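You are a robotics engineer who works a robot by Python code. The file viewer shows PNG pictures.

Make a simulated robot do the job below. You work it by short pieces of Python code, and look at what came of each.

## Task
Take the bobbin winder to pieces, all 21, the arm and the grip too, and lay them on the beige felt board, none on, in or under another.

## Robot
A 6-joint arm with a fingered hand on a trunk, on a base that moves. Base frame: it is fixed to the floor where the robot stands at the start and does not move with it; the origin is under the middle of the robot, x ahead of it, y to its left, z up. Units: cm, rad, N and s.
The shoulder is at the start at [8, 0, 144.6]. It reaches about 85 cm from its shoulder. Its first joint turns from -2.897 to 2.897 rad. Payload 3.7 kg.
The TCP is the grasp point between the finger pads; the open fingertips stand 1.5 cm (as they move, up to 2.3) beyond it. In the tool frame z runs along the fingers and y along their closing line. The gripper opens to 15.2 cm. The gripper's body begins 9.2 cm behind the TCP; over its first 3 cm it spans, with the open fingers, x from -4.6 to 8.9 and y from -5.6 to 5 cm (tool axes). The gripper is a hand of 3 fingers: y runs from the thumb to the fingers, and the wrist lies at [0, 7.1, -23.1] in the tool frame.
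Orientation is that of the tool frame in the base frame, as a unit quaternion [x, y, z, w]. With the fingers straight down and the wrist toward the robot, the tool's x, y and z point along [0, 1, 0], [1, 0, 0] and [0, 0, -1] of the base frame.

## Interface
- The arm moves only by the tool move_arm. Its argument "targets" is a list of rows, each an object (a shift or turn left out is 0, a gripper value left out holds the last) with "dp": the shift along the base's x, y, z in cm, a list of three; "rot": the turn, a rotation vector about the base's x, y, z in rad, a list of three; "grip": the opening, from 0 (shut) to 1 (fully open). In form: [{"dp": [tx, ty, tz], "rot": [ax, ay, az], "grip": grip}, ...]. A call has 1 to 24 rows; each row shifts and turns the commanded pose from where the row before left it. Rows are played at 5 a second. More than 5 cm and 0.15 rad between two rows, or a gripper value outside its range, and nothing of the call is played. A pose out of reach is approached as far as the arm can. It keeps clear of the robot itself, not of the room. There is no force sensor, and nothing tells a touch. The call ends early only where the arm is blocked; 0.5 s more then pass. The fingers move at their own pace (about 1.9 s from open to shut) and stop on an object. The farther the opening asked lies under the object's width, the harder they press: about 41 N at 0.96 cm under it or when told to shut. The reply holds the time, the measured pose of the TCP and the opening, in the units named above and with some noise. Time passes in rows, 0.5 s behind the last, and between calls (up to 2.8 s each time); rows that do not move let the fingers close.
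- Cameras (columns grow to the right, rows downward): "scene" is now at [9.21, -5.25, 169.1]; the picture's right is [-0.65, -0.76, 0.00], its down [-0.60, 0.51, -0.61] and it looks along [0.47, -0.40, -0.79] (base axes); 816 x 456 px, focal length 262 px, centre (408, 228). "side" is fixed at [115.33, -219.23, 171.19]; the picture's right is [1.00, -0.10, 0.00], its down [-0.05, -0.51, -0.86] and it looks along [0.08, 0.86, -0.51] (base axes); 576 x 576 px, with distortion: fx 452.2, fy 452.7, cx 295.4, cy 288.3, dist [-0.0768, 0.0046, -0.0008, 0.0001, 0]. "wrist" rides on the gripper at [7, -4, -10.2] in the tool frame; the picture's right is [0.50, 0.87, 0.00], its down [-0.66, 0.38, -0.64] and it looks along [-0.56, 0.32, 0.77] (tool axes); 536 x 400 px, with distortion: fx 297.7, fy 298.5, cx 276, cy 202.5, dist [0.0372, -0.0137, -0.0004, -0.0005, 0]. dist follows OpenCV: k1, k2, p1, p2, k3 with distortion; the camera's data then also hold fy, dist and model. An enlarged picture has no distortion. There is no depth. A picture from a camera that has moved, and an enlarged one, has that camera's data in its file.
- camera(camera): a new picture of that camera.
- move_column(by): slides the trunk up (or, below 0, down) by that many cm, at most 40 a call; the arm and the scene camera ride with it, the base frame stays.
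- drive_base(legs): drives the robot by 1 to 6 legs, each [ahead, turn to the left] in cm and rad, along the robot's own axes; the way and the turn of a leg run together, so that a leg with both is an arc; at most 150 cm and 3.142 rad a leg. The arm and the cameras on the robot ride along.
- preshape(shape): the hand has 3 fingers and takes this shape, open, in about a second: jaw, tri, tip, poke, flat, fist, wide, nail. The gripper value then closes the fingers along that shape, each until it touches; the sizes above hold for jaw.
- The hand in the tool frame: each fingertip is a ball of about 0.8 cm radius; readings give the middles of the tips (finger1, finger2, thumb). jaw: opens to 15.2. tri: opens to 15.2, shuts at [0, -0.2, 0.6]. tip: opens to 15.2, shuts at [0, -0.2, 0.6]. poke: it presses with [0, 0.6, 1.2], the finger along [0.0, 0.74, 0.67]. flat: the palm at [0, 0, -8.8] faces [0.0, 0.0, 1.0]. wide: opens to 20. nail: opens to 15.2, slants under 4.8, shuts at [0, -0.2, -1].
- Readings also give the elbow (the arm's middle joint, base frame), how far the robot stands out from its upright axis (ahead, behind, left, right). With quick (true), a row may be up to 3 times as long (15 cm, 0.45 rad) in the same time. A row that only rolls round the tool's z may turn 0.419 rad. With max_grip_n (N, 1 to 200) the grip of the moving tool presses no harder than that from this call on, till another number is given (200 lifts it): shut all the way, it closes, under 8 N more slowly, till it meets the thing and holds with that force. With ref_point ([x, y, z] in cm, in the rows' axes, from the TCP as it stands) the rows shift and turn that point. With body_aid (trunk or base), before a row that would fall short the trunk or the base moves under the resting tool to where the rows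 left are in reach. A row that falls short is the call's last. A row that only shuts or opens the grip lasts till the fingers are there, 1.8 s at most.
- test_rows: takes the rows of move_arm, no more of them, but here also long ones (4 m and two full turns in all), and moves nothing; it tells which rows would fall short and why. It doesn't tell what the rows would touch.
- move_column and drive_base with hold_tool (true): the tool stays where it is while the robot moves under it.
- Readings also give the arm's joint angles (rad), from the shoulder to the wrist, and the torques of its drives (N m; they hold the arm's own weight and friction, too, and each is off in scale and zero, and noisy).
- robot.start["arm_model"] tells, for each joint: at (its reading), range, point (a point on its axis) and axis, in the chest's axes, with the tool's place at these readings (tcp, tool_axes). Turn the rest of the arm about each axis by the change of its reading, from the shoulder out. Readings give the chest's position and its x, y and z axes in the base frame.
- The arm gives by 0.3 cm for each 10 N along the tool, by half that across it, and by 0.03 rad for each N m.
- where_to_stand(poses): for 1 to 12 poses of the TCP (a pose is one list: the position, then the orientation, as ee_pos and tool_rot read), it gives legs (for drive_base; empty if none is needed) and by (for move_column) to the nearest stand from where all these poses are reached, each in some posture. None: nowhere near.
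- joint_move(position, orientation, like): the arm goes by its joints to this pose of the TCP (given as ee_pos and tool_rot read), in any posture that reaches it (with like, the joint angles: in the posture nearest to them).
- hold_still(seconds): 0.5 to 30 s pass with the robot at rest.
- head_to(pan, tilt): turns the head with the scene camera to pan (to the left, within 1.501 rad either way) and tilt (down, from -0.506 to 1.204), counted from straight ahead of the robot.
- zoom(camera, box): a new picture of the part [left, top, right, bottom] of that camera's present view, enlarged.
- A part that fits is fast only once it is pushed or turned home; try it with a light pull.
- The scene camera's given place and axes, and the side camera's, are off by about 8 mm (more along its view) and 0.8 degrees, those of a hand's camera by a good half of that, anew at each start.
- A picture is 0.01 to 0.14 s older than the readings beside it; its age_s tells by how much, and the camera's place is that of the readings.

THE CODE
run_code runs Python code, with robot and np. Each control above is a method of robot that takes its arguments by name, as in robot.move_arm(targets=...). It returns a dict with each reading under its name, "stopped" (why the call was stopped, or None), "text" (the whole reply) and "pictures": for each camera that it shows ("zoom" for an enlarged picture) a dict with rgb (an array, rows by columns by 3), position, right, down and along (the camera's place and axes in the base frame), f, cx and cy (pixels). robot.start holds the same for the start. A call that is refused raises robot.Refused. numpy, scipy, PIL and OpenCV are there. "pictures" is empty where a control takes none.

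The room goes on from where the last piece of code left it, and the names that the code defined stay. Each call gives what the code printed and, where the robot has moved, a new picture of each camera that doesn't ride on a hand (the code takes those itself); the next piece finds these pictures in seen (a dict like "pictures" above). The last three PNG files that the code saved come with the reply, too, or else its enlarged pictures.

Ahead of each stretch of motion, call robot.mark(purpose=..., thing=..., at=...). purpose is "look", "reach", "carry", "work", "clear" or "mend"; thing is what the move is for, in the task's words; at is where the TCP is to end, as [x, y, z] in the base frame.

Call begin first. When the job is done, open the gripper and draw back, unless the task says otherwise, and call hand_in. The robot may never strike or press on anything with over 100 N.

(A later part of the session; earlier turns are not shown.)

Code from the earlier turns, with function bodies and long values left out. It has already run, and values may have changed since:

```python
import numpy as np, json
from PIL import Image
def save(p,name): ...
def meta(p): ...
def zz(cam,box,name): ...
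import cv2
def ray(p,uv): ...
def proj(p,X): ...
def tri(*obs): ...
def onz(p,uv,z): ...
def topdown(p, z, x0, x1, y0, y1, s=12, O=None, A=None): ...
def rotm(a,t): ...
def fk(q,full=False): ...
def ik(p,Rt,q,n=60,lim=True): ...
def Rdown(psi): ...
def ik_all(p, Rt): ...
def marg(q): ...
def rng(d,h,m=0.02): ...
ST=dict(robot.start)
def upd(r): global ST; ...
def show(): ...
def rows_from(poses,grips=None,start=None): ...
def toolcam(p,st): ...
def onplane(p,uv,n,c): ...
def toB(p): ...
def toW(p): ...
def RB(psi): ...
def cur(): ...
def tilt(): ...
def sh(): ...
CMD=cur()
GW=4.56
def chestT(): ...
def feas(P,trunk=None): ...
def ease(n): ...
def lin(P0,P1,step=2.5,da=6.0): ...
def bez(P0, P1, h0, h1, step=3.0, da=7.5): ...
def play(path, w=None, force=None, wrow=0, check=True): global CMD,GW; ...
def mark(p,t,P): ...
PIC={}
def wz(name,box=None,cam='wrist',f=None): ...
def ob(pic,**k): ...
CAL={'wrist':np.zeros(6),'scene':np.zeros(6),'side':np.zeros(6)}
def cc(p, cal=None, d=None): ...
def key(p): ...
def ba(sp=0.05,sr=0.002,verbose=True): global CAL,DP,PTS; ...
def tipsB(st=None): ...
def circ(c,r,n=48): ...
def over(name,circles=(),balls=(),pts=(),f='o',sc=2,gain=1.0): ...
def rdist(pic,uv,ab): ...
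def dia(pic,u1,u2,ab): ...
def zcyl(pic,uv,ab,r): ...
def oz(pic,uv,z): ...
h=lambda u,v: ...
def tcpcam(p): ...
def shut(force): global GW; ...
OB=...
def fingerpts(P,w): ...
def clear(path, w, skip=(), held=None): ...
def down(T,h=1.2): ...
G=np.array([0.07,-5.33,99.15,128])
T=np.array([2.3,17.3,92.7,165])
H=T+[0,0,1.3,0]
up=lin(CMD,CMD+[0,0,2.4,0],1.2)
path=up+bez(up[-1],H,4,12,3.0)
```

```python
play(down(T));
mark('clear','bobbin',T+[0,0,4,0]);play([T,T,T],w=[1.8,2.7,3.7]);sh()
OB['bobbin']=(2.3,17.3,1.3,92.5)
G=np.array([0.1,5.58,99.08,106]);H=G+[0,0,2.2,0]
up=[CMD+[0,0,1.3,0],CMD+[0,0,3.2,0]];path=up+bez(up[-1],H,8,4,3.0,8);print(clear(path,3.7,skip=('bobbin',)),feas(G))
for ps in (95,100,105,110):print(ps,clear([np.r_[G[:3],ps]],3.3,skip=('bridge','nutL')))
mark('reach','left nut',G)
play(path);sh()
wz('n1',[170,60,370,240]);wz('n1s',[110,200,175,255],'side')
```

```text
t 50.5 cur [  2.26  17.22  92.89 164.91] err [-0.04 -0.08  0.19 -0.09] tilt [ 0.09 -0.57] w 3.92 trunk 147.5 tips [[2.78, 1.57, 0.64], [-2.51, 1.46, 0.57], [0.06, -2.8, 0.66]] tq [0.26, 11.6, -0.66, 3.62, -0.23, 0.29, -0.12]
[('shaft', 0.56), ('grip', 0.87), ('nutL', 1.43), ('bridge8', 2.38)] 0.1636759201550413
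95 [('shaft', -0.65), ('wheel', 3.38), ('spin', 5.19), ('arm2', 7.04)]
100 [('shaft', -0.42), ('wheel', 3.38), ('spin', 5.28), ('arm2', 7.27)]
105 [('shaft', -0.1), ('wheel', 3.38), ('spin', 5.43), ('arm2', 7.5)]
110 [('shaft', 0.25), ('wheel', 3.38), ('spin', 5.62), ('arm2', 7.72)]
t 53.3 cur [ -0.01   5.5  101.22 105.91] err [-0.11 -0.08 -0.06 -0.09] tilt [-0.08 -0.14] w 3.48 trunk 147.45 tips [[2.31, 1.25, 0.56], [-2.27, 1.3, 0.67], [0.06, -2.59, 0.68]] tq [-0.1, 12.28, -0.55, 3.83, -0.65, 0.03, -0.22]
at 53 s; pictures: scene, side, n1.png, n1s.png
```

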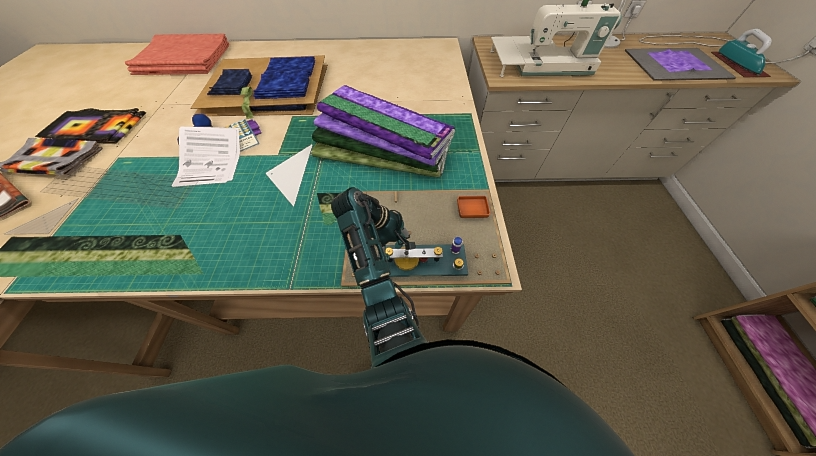

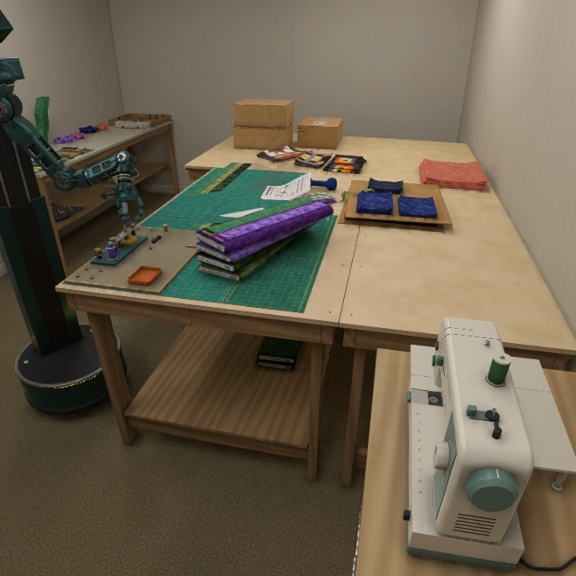

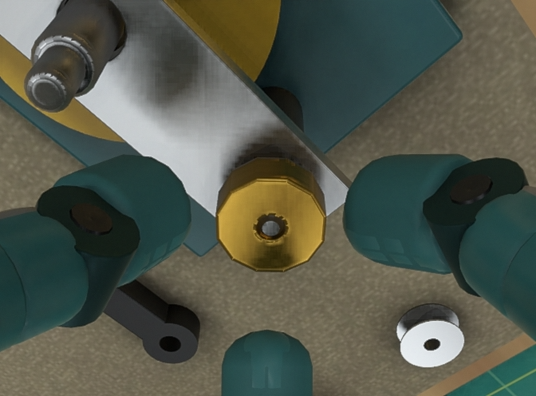

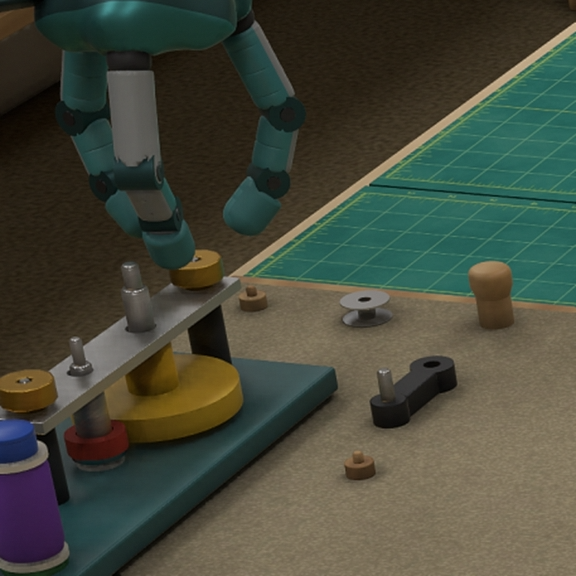

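```python
ob('n1',nutL=(272,228),shaft=(44,93));ba(sp=0.08,sr=0.0015,verbose=False);print({k:v.round(2).tolist() for k,v in PTS.items()},CAL['wrist'])
print(oz('n1',(272,228),PTS['nutL'][2]),tcpcam(PIC['n1']))
OB['shaft']=(0.08,0.08,0.65,99.6);OB['shaft2']=(0.08,0.08,0.36,100.75)
G=np.r_[PTS['nutL'][:2],99.1,108];print(G,clear([G],3.4,skip=('bridge','nutL')))
play([G+[0,0,1.0,-1],G],w=3.4);shut(15);sh()
wz('n2',[170,80,370,260])
mark('work','left nut',G)
play(lin(CMD,np.r_[G[:3],180],1,9));sh()
wz('n3',[170,80,370,260]);wz('n3s',[108,215,148,255],'side')
```

```text
{'nutL': [0.13, 5.48, 98.91], 'nutR': [0.07, -9.78, 98.96], 'p1': [11.1, -1.04, 92.31], 'p2': [-4.32, 17.03, 92.27], 'p3': [1.47, -23.53, 92.44], 'p4': [1.46, -29.32, 92.43], 'p5': [-4.5, -23.53, 92.39], 'p6': [-4.52, -29.29, 92.43], 'shaft': [0.13, -0.01, 100.8], 'spin': [0.1, -5.44, 99.12], 'tens': [-3.06, -16.18, 96.91]} [ 0.13 -0.14 -0.26 -0.01  0.01 -0.01]
[ 0.14  5.45 98.91] [  0.14   5.35 101.44 105.91]
[  0.13   5.48  99.1  108.  ] [('shaft', 0.19), ('shaft2', 0.34), ('wheel', 3.4), ('spin', 5.43)]
t 55.5 cur [  0.25   5.46  98.98 107.63] err [ 0.12 -0.02 -0.12 -0.37] tilt [-0.18 -0.18] w 1.58 trunk 147.45 tips [[1.45, 0.8, 0.65], [-1.38, 0.81, 0.64], [-0.01, -1.33, 0.53]] tq [0.15, 11.83, -0.65, 3.89, -0.62, -0.24, -0.35]
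t 57.6 cur [  0.28   5.59  99.11 179.93] err [ 0.15  0.11  0.01 -0.07] tilt [ 0.42 -0.59] w 1.49 trunk 147.63 tips [[1.45, 0.8, 0.65], [-1.38, 0.81, 0.64], [-0.01, -1.33, 0.53]] tq [2.27, 8.29, -0.64, 4.63, -0.98, 0.15, -0.63]
at 58 s; pictures: scene, side, n2.png, n3.png, n3s.png
```

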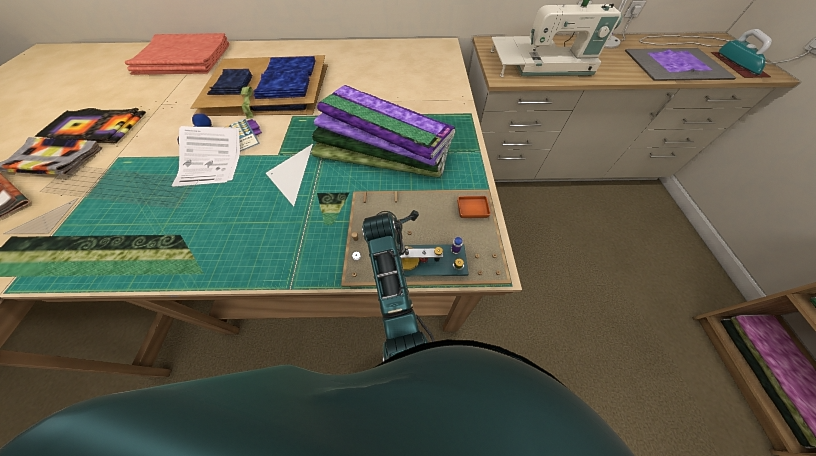

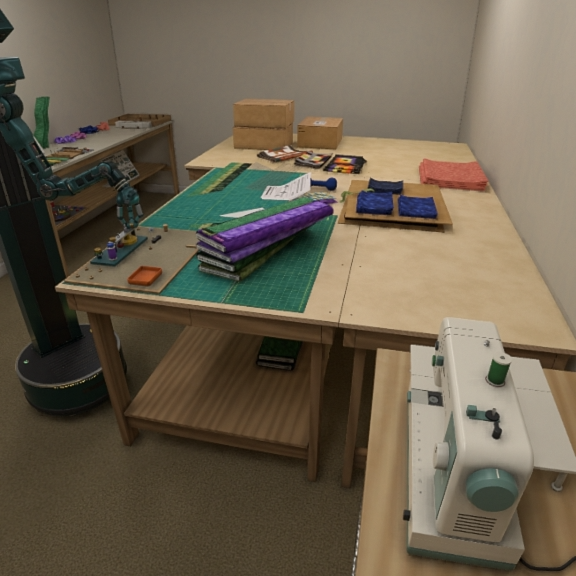

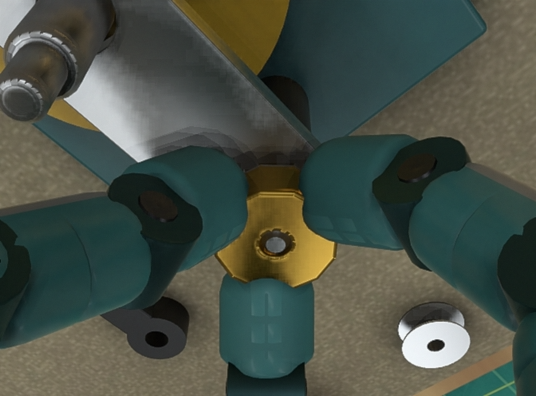

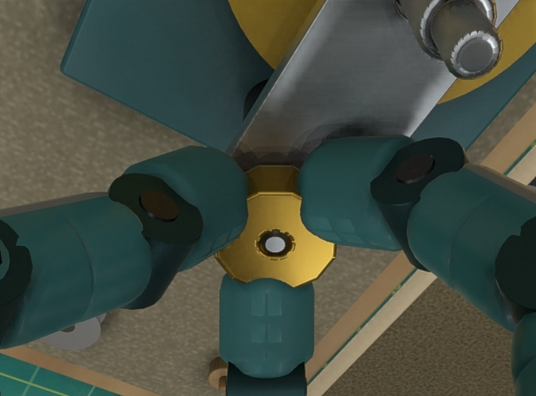

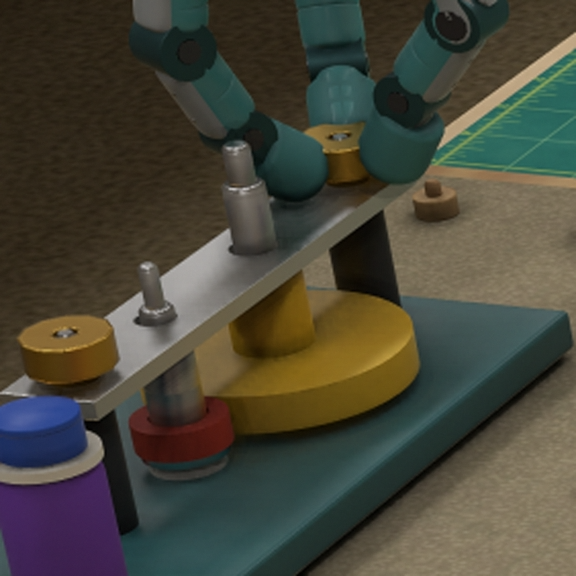

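```python
wz('n3z',[235,160,315,220])
a=cv2.resize(PIC['n2']['rgb'][180:300,215:335],None,fx=5,fy=5,interpolation=cv2.INTER_CUBIC);b=cv2.resize(PIC['n3']['rgb'][180:300,215:335],None,fx=5,fy=5,interpolation=cv2.INTER_CUBIC)
Image.fromarray(np.hstack([a,b])).save('a.png')
print(tcpcam(PIC['n2']),tcpcam(PIC['n3']),oz('n2',(275,244),98.91),oz('n3',(275,244),98.91))
```

```text
[  0.35   5.32  99.19 107.57] [  0.28   5.47  99.31 179.91] [ 0.27  5.46 98.91] [ 0.08  5.51 98.91]
at 58 s; pictures: n3z.png, a.png
```

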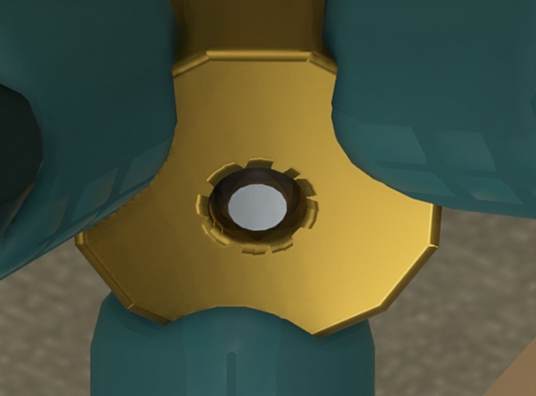

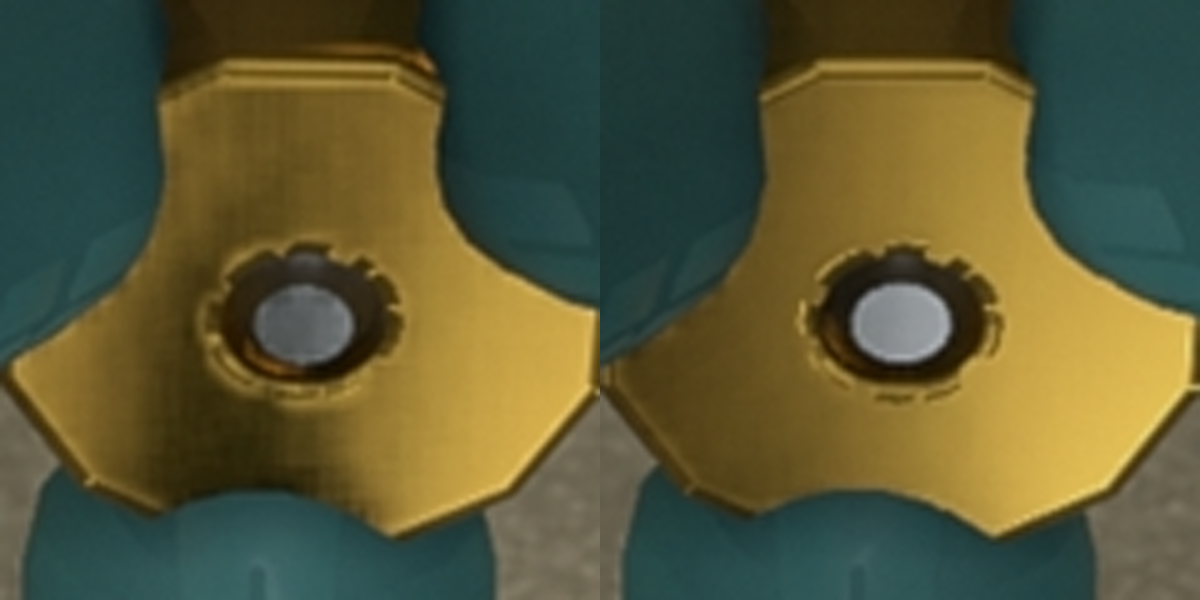

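```python
play(lin(CMD,CMD+[0,0,0.4,0],0.2));sh()
wz('n4z',[235,160,315,220]);wz('n4s',[108,215,148,255],'side');print(tcpcam(PIC['n4z']))
```

```text
t 58.5 cur [  0.05   5.62  99.36 180.02] err [-0.07  0.13 -0.14  0.02] tilt [ 0.14 -0.39] w 1.49 trunk 147.55 tips [[1.45, 0.8, 0.65], [-1.38, 0.81, 0.64], [-0.01, -1.33, 0.53]] tq [1.93, 10.62, -0.56, 5.73, -1.04, 0.21, -0.65]
[  0.2    5.49  99.25 180.13]
at 58 s; pictures: scene, side, n4z.png, n4s.png
```

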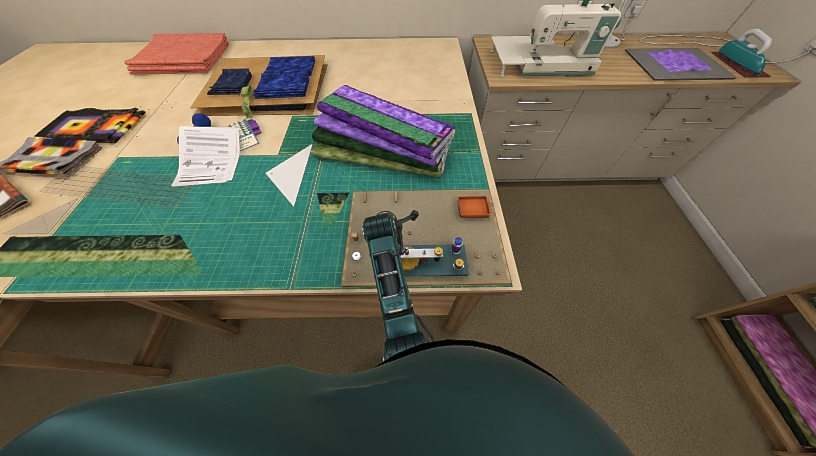

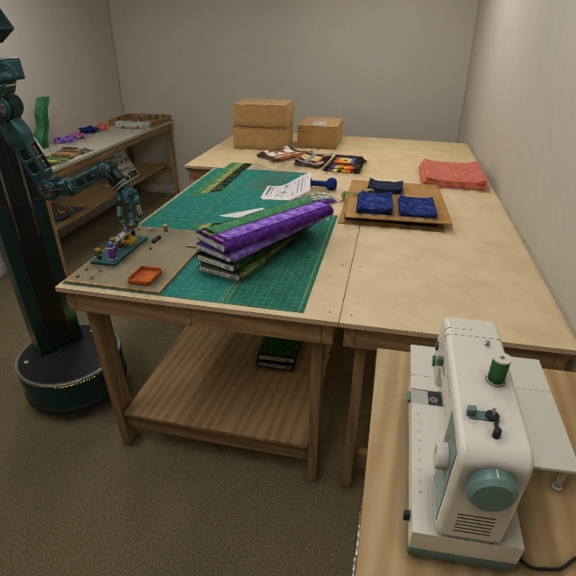

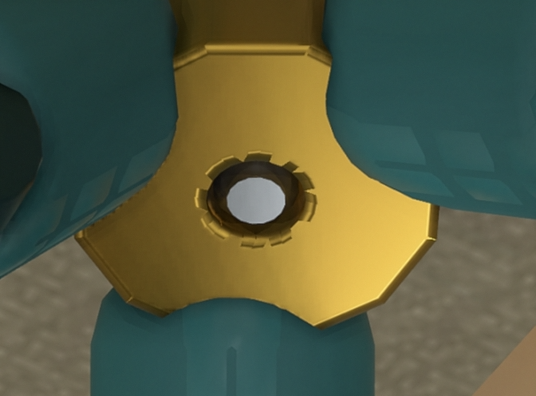

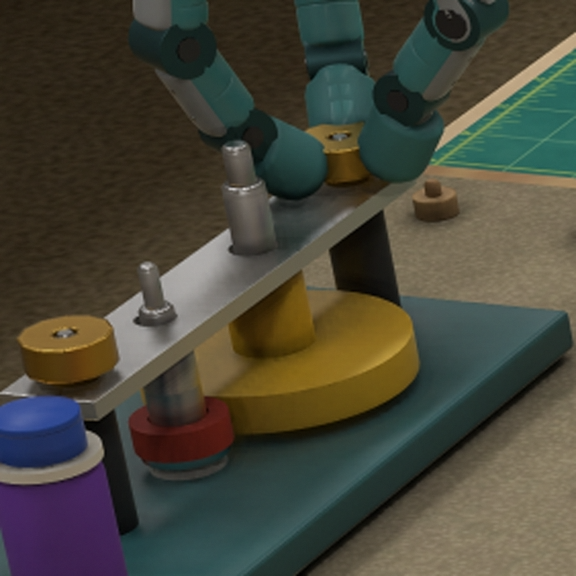

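```python
def stroke(ab,z,ps0,ps1,force=10,wopen=3.3,dz=0.0):
    # let go, turn back, take hold, turn to the left
    global CMD,GW
    P=CMD.copy();Q=np.r_[ab,z,ps0];path=[P];w=[wopen]
    if np.linalg.norm((P-Q)[:3])>1e-6:
        P=np.r_[Q[:3],P[3]-4];path.append(P);w.append(None)
    b=lin(P,Q,5,15);path+=b+[Q,Q];w+=[None]*(len(b)+1)+[0.0]
    f=lin(Q,np.r_[ab,z+dz,ps1],5,12.5 if dz==0 else 8.4);path+=f;w+=[None]*len(f)
    play(path,w=w,force=force)
def cat(names,f='a',cols=3):
    ims=[PIC[n]['rgb'] for n in names];ims+= [ims[0]*0]*(-len(ims)%cols)
    Image.fromarray(np.vstack([np.hstack(ims[i:i+cols]) for i in range(0,len(ims),cols)])).save(f+'.png')
nL=np.array([0.13,5.48])
for k in (5,6):
    stroke(nL,99.1,107,181);sh();wz('n%dz'%k,[235,160,315,220],f='t')
wz('n6s',[108,215,148,255],'side');cat(['n3z','n5z','n6z'])
```

```text
t 63.9 cur [  0.21   5.49  99.08 181.07] err [ 0.08  0.01 -0.02  0.07] tilt [ 0.17 -0.55] w 2.22 trunk 147.61 tips [[1.53, 0.9, 0.6], [-1.69, 1.02, 0.57], [-0.04, -1.6, 0.5]] tq [1.37, 9.41, -0.66, 4.88, -0.52, 0.5, -0.33]
t 68.6 cur [  0.16   5.68  99.07 181.33] err [ 0.03  0.2  -0.03  0.33] tilt [ 0.49 -0.49] w 1.74 trunk 147.59 tips [[1.42, 0.76, 0.62], [-1.34, 0.86, 0.53], [0.0, -1.39, 0.39]] tq [2.24, 9.23, -0.8, 4.94, -0.97, 0.62, -0.59]
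at 69 s; pictures: scene, side, t.png, n6s.png, a.png
```

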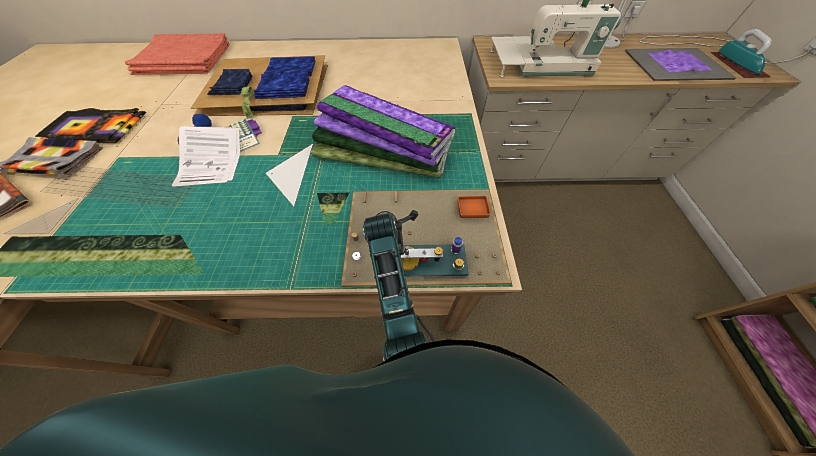

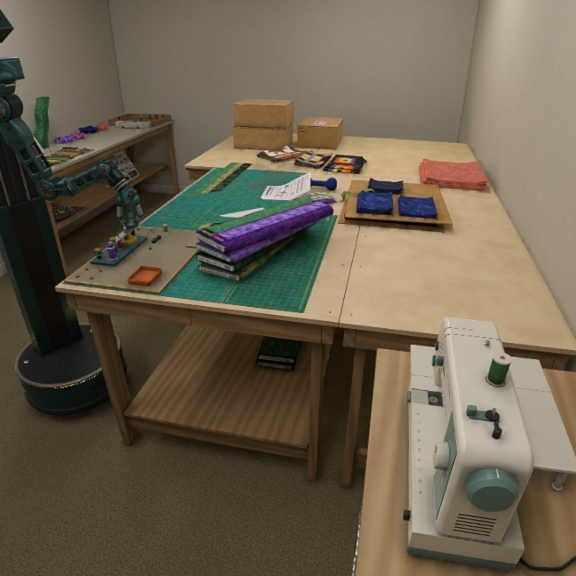

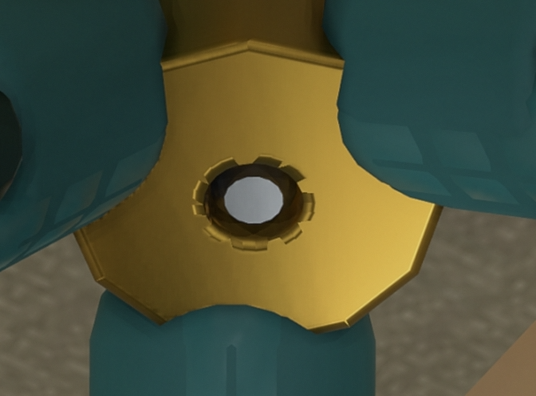

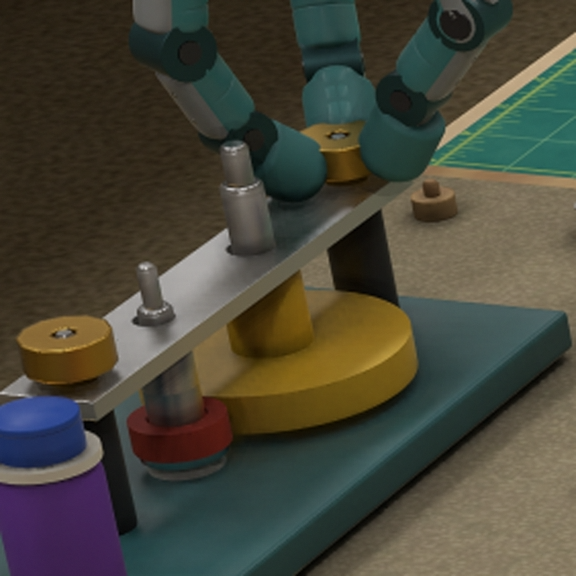

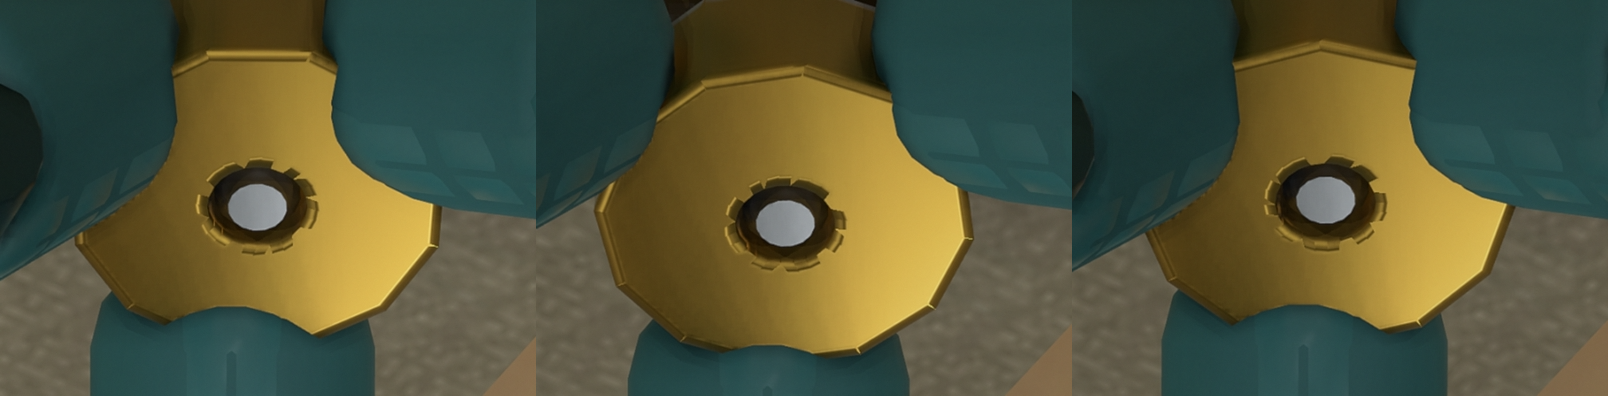

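```python
def stroke(ab,z,ps0,ps1,force=10,wopen=3.25,wg=2.15,pull=0.25,ab1=None):
    P=CMD.copy();Q=np.r_[ab,z,ps0];path=[P];w=[wopen]
    if np.linalg.norm((P-Q)[:3])>1e-6:
        P=np.r_[Q[:3],P[3]-7];path.append(P);w.append(None)
    b=lin(P,Q,5,17);path+=b+[Q,Q];w+=[None]*(len(b)+1)+[wg]
    U=Q+[0,0,pull,7];f=[U]+lin(U,np.r_[U[:3],ps1],5,14);path+=f;w+=[None]*len(f)
    play(path,w=w,force=force)
for k in (7,8,9):
    stroke(nL,99.1,107,181);sh();wz('n%dz'%k,[235,160,315,220],f='t')
wz('n9s',[108,215,148,255],'side');cat(['n7z','n8z','n9z'])
```

```text
t 74.3 cur [  0.03   5.43  99.26 180.66] err [-0.1  -0.05 -0.09 -0.34] tilt [ 0.44 -0.18] w 2.56 trunk 147.48 tips [[1.62, 0.92, 0.41], [-1.76, 1.04, 0.49], [0.0, -1.8, 0.46]] tq [1.07, 9.95, -0.74, 5.47, -0.63, 0.47, -0.37]
t 78.8 cur [  0.07   5.51  99.12 181.23] err [-0.06  0.03 -0.23  0.23] tilt [ 0.24 -0.45] w 2.39 trunk 147.48 tips [[1.62, 0.92, 0.41], [-1.59, 0.92, 0.49], [-0.05, -1.66, 0.58]] tq [2.03, 10.43, -0.62, 6.06, -0.96, 0.43, -0.55]
t 83.8 cur [  0.03   5.43  99.17 181.07] err [-0.1  -0.05 -0.18  0.07] tilt [ 0.12 -0.23] w 2.63 trunk 147.48 tips [[1.62, 0.92, 0.41], [-1.76, 1.05, 0.52], [0.01, -1.78, 0.52]] tq [1.79, 11.32, -0.75, 6.51, -0.8, 0.98, -0.49]
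at 84 s; pictures: scene, side, t.png, n9s.png, a.png
```

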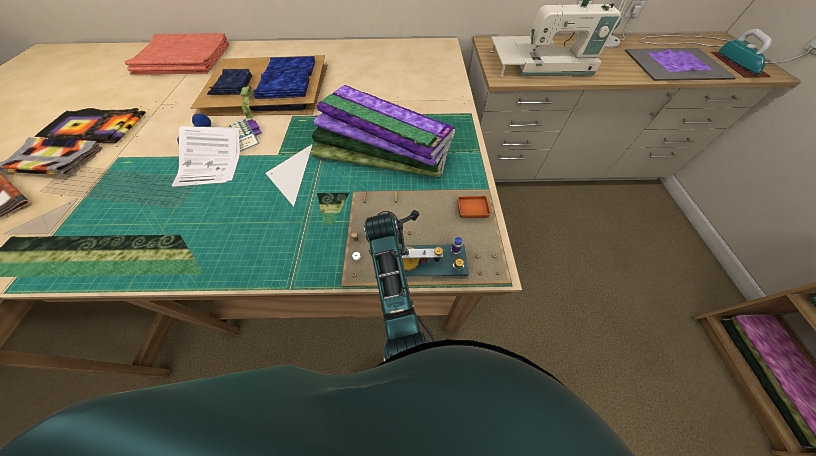

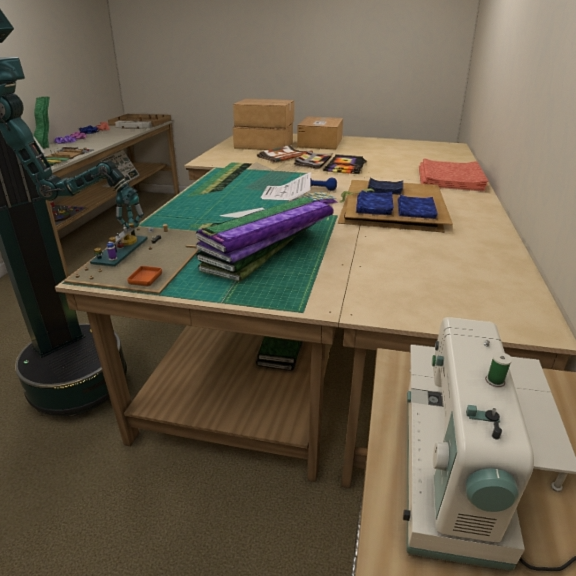

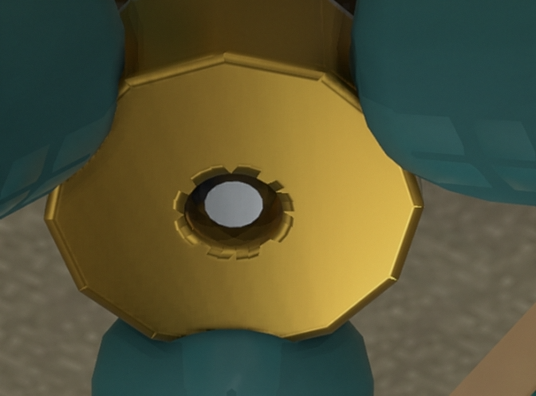

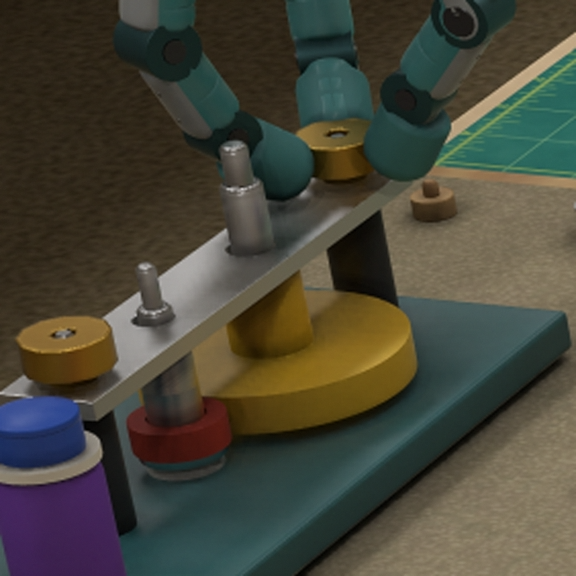

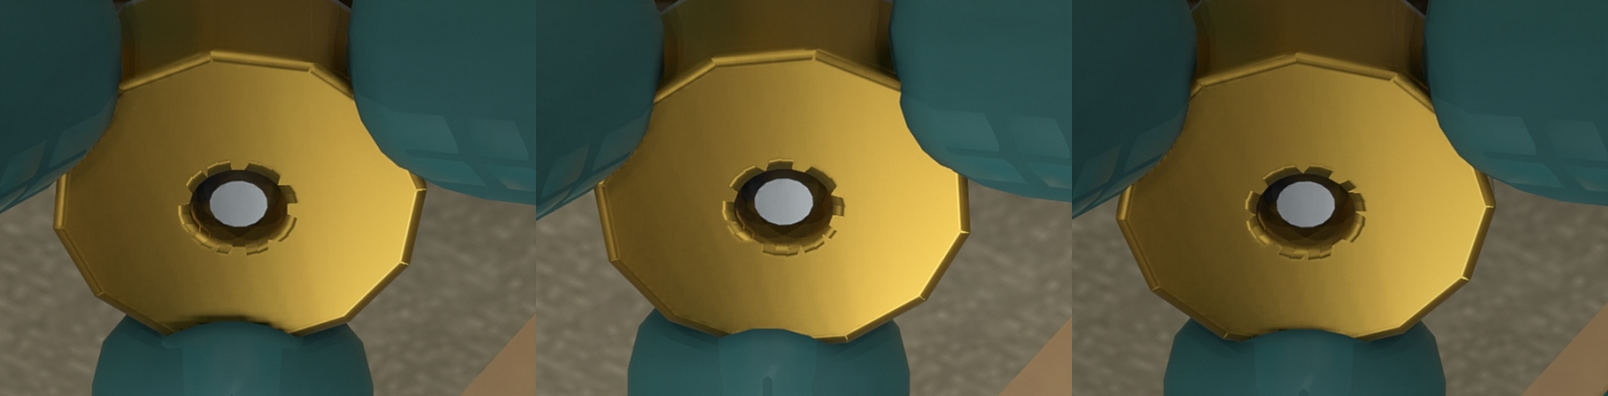

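```python
def nutstate(p):
    im=p['rgb'];hsv=cv2.cvtColor(im,cv2.COLOR_RGB2HSV)
    gold=((hsv[...,0]>12)&(hsv[...,0]<32)&(hsv[...,1]>120)).astype(np.uint8)
    gold=cv2.morphologyEx(gold,cv2.MORPH_OPEN,np.ones((5,5),np.uint8))
    n,l,s,c=cv2.connectedComponentsWithStats(gold);k=1+np.argmax(s[1:,4]);m=(l==k)
    x0,x1=s[k,0],s[k,0]+s[k,2];yb=s[k,1]+s[k,3]
    cx=(x0+x1)//2
    grey=((hsv[...,1]<50)&(hsv[...,2]>60)).astype(np.uint8);grey[:,:max(0,cx-60)]=0;grey[:,cx+60:]=0;grey[:100]=0;grey[290:]=0
    grey=cv2.morphologyEx(grey,cv2.MORPH_OPEN,np.ones((7,7),np.uint8))
    n2,l2,s2,c2=cv2.connectedComponentsWithStats(grey)
    if n2<2:return None
    j=1+np.argmax(s2[1:,4]);sx,sy=c2[j];bot=s2[j,1]+s2[j,3]
    # near rim of the hole: first bright gold above the stud
    col=cv2.GaussianBlur(im.astype(np.float32),(0,0),1.2)[:,int(sx)-12:int(sx)+13].mean(1);rb=col[:,0]-col[:,2]
    y=int(s2[j,1])+6
    while rb[y]<35 and y>0:y-=1
    return dict(u=round(sx,1),v=round(sy,1),area=int(s2[j,4]),gap=int(bot-y),cx=int(cx))
for k in(3,4,5,6,7,8,9):print(k,nutstate(PIC['n%dz'%k]))
```

```text
3 {'u': np.float64(257.0), 'v': np.float64(206.9), 'area': 2206, 'gap': 66, 'cx': 258}
4 {'u': np.float64(255.6), 'v': np.float64(200.1), 'area': 2197, 'gap': 65, 'cx': 257}
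5 {'u': np.float64(249.0), 'v': np.float64(222.9), 'area': 2183, 'gap': 63, 'cx': 248}
6 {'u': np.float64(253.3), 'v': np.float64(199.8), 'area': 2213, 'gap': 61, 'cx': 258}
7 {'u': np.float64(238.3), 'v': np.float64(203.4), 'area': 2129, 'gap': 57, 'cx': 239}
8 {'u': np.float64(247.4), 'v': np.float64(201.1), 'area': 2190, 'gap': 57, 'cx': 246}
9 {'u': np.float64(233.4), 'v': np.float64(203.7), 'area': 2134, 'gap': 55, 'cx': 234}
at 84 s; pictures: none, as the robot has not moved
```

```python
def unscrew(ab,z,ps0,ps1,nmax,g0,tag,**kw):
    names=[]
    for k in range(nmax):
        stroke(ab,z+0.02*k,ps0,ps1,**kw);n='%s%d'%(tag,k);s=nutstate(wz(n,[235,160,315,220],f='t'));names.append(n)
        print(k,s,'w',ST['width'],'err',(cur()-CMD),ST['joint torques'])
        if s is None or s['gap']<g0-7:print('FREE?');break
        g0=s['gap']
    cat(names[-6:]);return g0
g=unscrew(nL,99.17,107,181,6,55,'nA')
wz('nAs',[108,215,148,255],'side')
```

```text
0 {'u': np.float64(244.5), 'v': np.float64(193.9), 'area': 2154, 'gap': 55, 'cx': 244} w 2.46 err [-0.01  0.04 -0.13 -0.18] [1.12, 11.87, -0.71, 6.51, -0.76, 0.8, -0.5]
1 {'u': np.float64(244.7), 'v': np.float64(187.4), 'area': 2151, 'gap': 50, 'cx': 245} w 2.48 err [-0.05  0.08 -0.15  0.  ] [2.37, 11.02, -0.7, 6.03, -1.13, 0.8, -0.61]
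2 {'u': np.float64(242.3), 'v': np.float64(195.3), 'area': 2125, 'gap': 49, 'cx': 244} w 2.56 err [-0.11 -0.04 -0.16  0.07] [1.34, 10.9, -0.67, 5.98, -0.58, 0.95, -0.34]
3 {'u': np.float64(247.5), 'v': np.float64(185.1), 'area': 2145, 'gap': 49, 'cx': 246} w 2.33 err [-0.01 -0.05 -0.11  0.32] [2.18, 10.24, -0.71, 5.74, -1.0, 0.76, -0.61]
4 {'u': np.float64(234.0), 'v': np.float64(189.9), 'area': 2112, 'gap': 47, 'cx': 234} w 2.53 err [-0.06 -0.14 -0.2   0.07] [1.41, 12.46, -0.65, 6.32, -0.61, 1.03, -0.36]
5 {'u': np.float64(244.1), 'v': np.float64(186.9), 'area': 2069, 'gap': 47, 'cx': 243} w 2.49 err [ 0.01 -0.08 -0.14  0.17] [1.69, 11.41, -0.65, 5.84, -0.69, 0.65, -0.47]
at 112 s; pictures: scene, side, t.png, a.png, nAs.png
```

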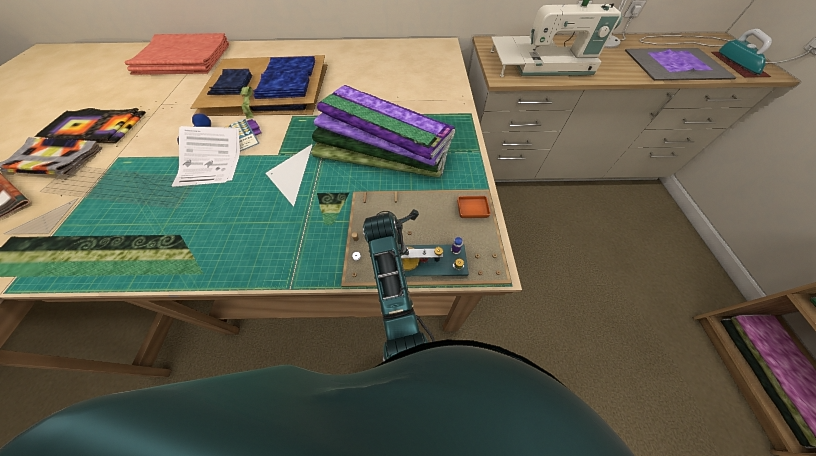

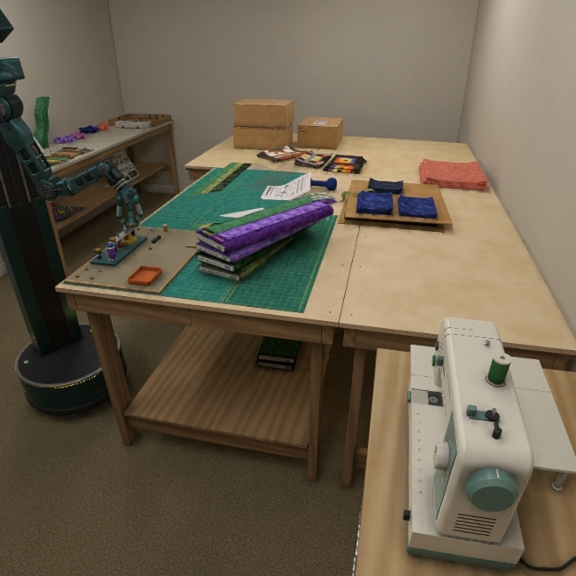

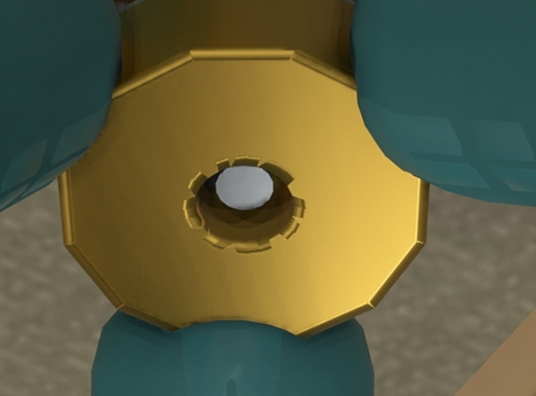

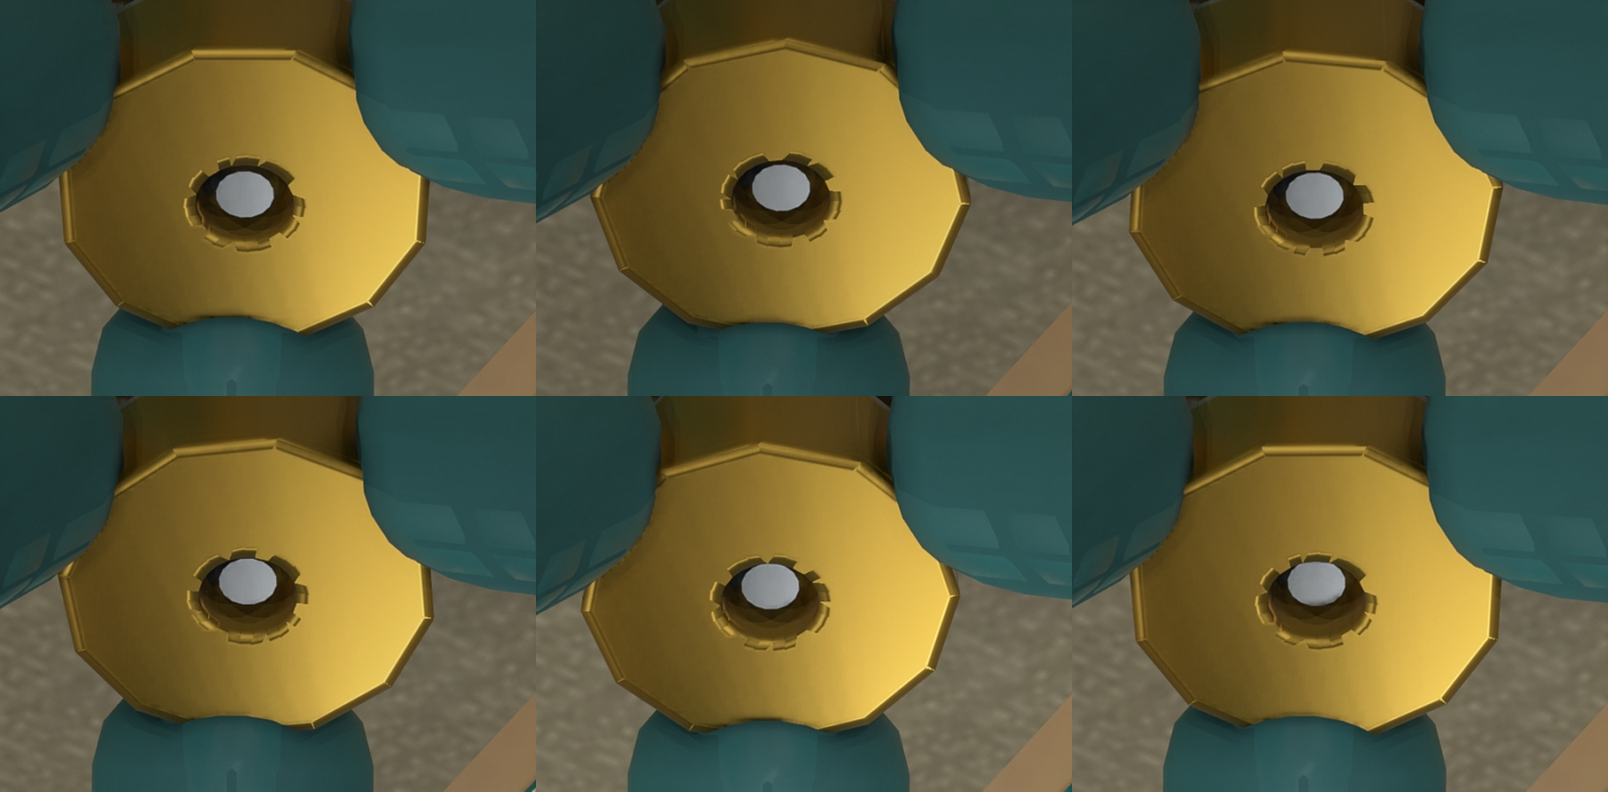

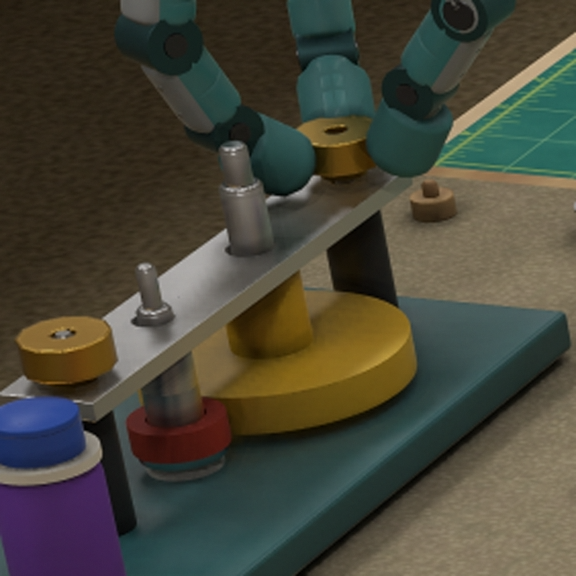

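```python
import time
t_=time.time()
g=unscrew(nL,99.28,107,181,8,47,'nB')
wz('nBs',[108,215,148,255],'side');print(time.time()-t_)
```

```text
0 {'u': np.float64(246.8), 'v': np.float64(182.8), 'area': 1944, 'gap': 43, 'cx': 246} w 2.39 err [ 0.   -0.05 -0.14  0.07] [2.22, 11.61, -0.58, 6.5, -1.01, 0.87, -0.58]
1 {'u': np.float64(246.6), 'v': np.float64(180.8), 'area': 1794, 'gap': 39, 'cx': 247} w 2.38 err [ 0.09 -0.02 -0.08  0.16] [1.63, 10.05, -0.74, 5.18, -0.66, 0.73, -0.46]
2 {'u': np.float64(244.4), 'v': np.float64(182.4), 'area': 1613, 'gap': 38, 'cx': 245} w 2.57 err [-0.08  0.03 -0.3   0.07] [1.56, 11.63, -0.67, 6.71, -1.28, 0.93, -0.62]
3 {'u': np.float64(249.4), 'v': np.float64(166.5), 'area': 1480, 'gap': 34, 'cx': 250} w 2.25 err [ 0.12  0.1  -0.15  0.07] [1.66, 10.23, -0.71, 5.54, -0.72, 0.67, -0.37]
4 {'u': np.float64(240.0), 'v': np.float64(174.0), 'area': 1258, 'gap': 30, 'cx': 242} w 2.46 err [-0.12 -0.02 -0.2   0.07] [1.74, 11.64, -0.53, 6.45, -0.77, 1.02, -0.46]
5 {'u': np.float64(243.9), 'v': np.float64(175.0), 'area': 1012, 'gap': 27, 'cx': 249} w 2.21 err [ 0.05 -0.11 -0.1   0.07] [1.51, 11.14, -0.72, 5.8, -0.51, 0.85, -0.39]
6 {'u': np.float64(241.2), 'v': np.float64(169.1), 'area': 823, 'gap': 25, 'cx': 246} w 2.64 err [-0.03 -0.1  -0.25  0.07] [1.77, 11.44, -0.71, 6.46, -0.73, 1.07, -0.47]
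7 {'u': np.float64(225.9), 'v': np.float64(172.6), 'area': 588, 'gap': 20, 'cx': 233} w 2.59 err [-0.1   0.02 -0.21 -0.09] [1.87, 11.31, -0.71, 6.27, -0.74, 0.99, -0.49]
102.54443979263306
at 150 s; pictures: scene, side, t.png, a.png, nBs.png
```

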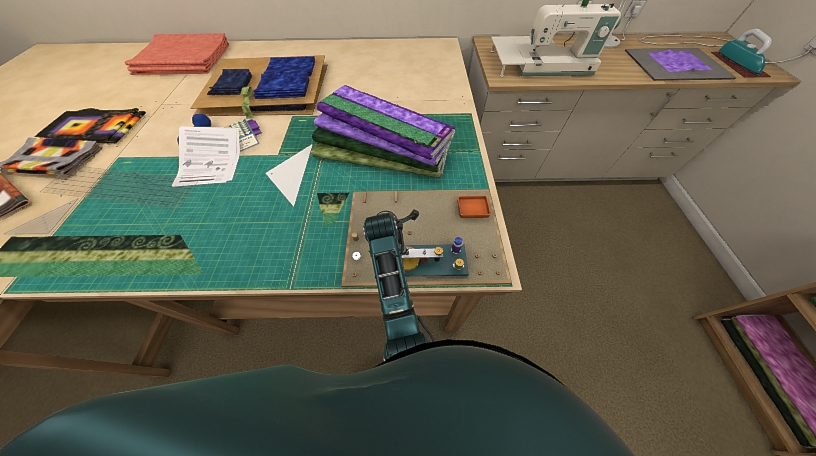

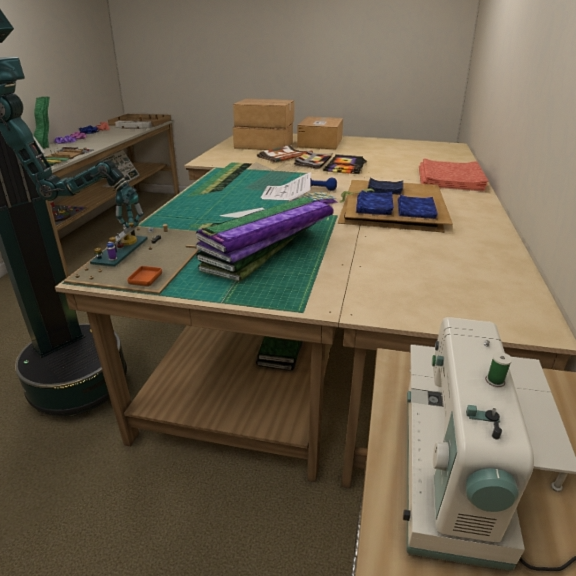

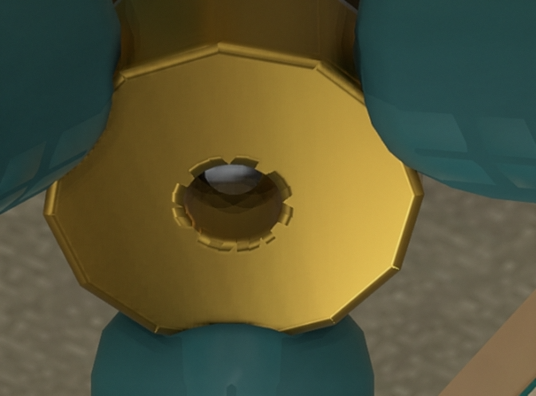

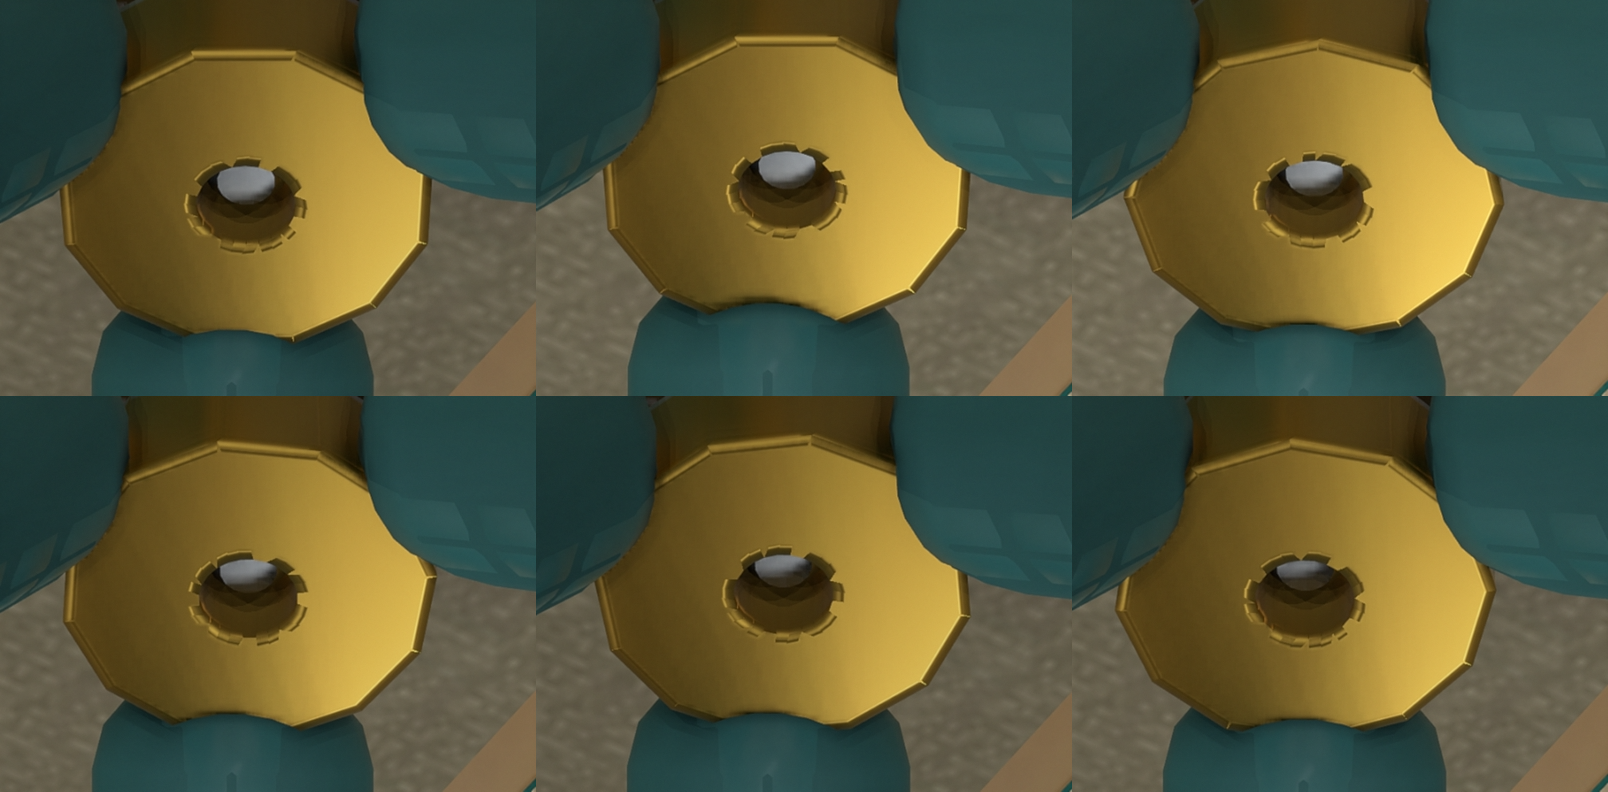

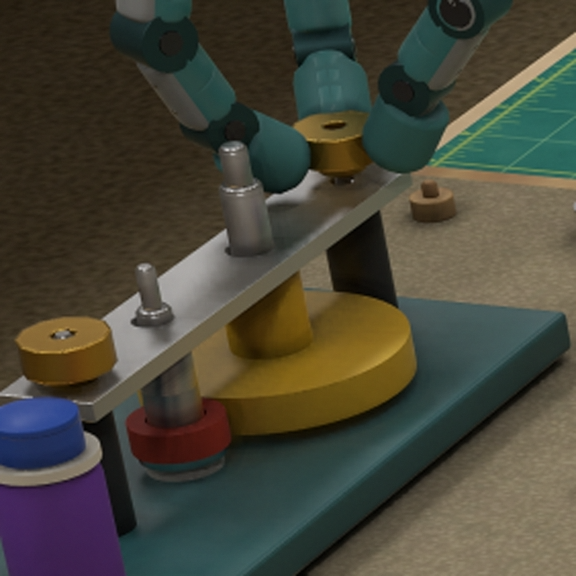

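```python
def hd(d):return np.array([np.cos(np.radians(d)),np.sin(np.radians(d))])
mark('work','left nut',[0.13,0.8,99.7])
P=CMD.copy();path=[P];w=[3.4]
for ps,wi in[(173,3.6),(165,3.8),(157,4.2),(150,5.0)]:path.append(np.r_[nL,99.7,ps]);w.append(wi)
for wi in np.arange(6.3,12.81,1.3):
    path.append(np.r_[nL-hd(90)*(wi/2+0.8-2.7-0.3*(wi<12.5)),99.7,150]);w.append(float(wi))
print(np.array(path),w)
for P_,wi in zip(path,w):print(clear([P_],wi,skip=('nutL','bridge'))[:2])
play(path,w=w);sh();print(tipsB())
wz('r0');wz('r0z',[215,195,325,280]);wz('r0s',[108,215,148,255],'side')
```

```text
[[  0.13   5.48  99.67 181.  ]
 [  0.13   5.48  99.7  173.  ]
 [  0.13   5.48  99.7  165.  ]
 [  0.13   5.48  99.7  157.  ]
 [  0.13   5.48  99.7  150.  ]
 [  0.13   4.53  99.7  150.  ]
 [  0.13   3.88  99.7  150.  ]
 [  0.13   3.23  99.7  150.  ]
 [  0.13   2.58  99.7  150.  ]
 [  0.13   1.93  99.7  150.  ]
 [  0.13   0.98  99.7  150.  ]] [3.4, 3.6, 3.8, 4.2, 5.0, 6.3, 7.6, 8.899999999999999, 10.2, 11.5, 12.799999999999999]
[('shaft', 1.02), ('shaft2', 1.15)]
[('shaft', 1.58), ('shaft2', 1.75)]
[('shaft', 2.15), ('shaft2', 2.37)]
[('shaft', 2.71), ('shaft2', 3.0)]
[('shaft', 3.23), ('shaft2', 3.52)]
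[('shaft', 2.73), ('shaft2', 3.02)]
[('shaft', 2.76), ('shaft2', 3.05)]
[('shaft', 3.08), ('shaft2', 3.37)]
[('shaft', 3.63), ('shaft2', 3.92)]
[('wheel', 4.33), ('shaft', 4.35)]
[('wheel', 4.73), ('shaft', 5.3)]
t 153.8 cur [  0.3    0.87  99.62 150.09] err [ 0.17 -0.11 -0.08  0.09] tilt [ 0.16 -0.02] w 12.85 trunk 147.51 tips [[6.22, 3.58, 0.52], [-6.37, 3.78, 0.66], [0.02, -7.17, 0.56]] tq [0.0, 10.2, -0.8, 4.04, -0.46, 0.42, -0.14]
[[-5.91 -2.74 99.08]
 [ 0.2   8.27 98.96]
 [ 6.5  -2.73 99.08]]
at 154 s; pictures: scene, side, r0.png, r0z.png, r0s.png
```

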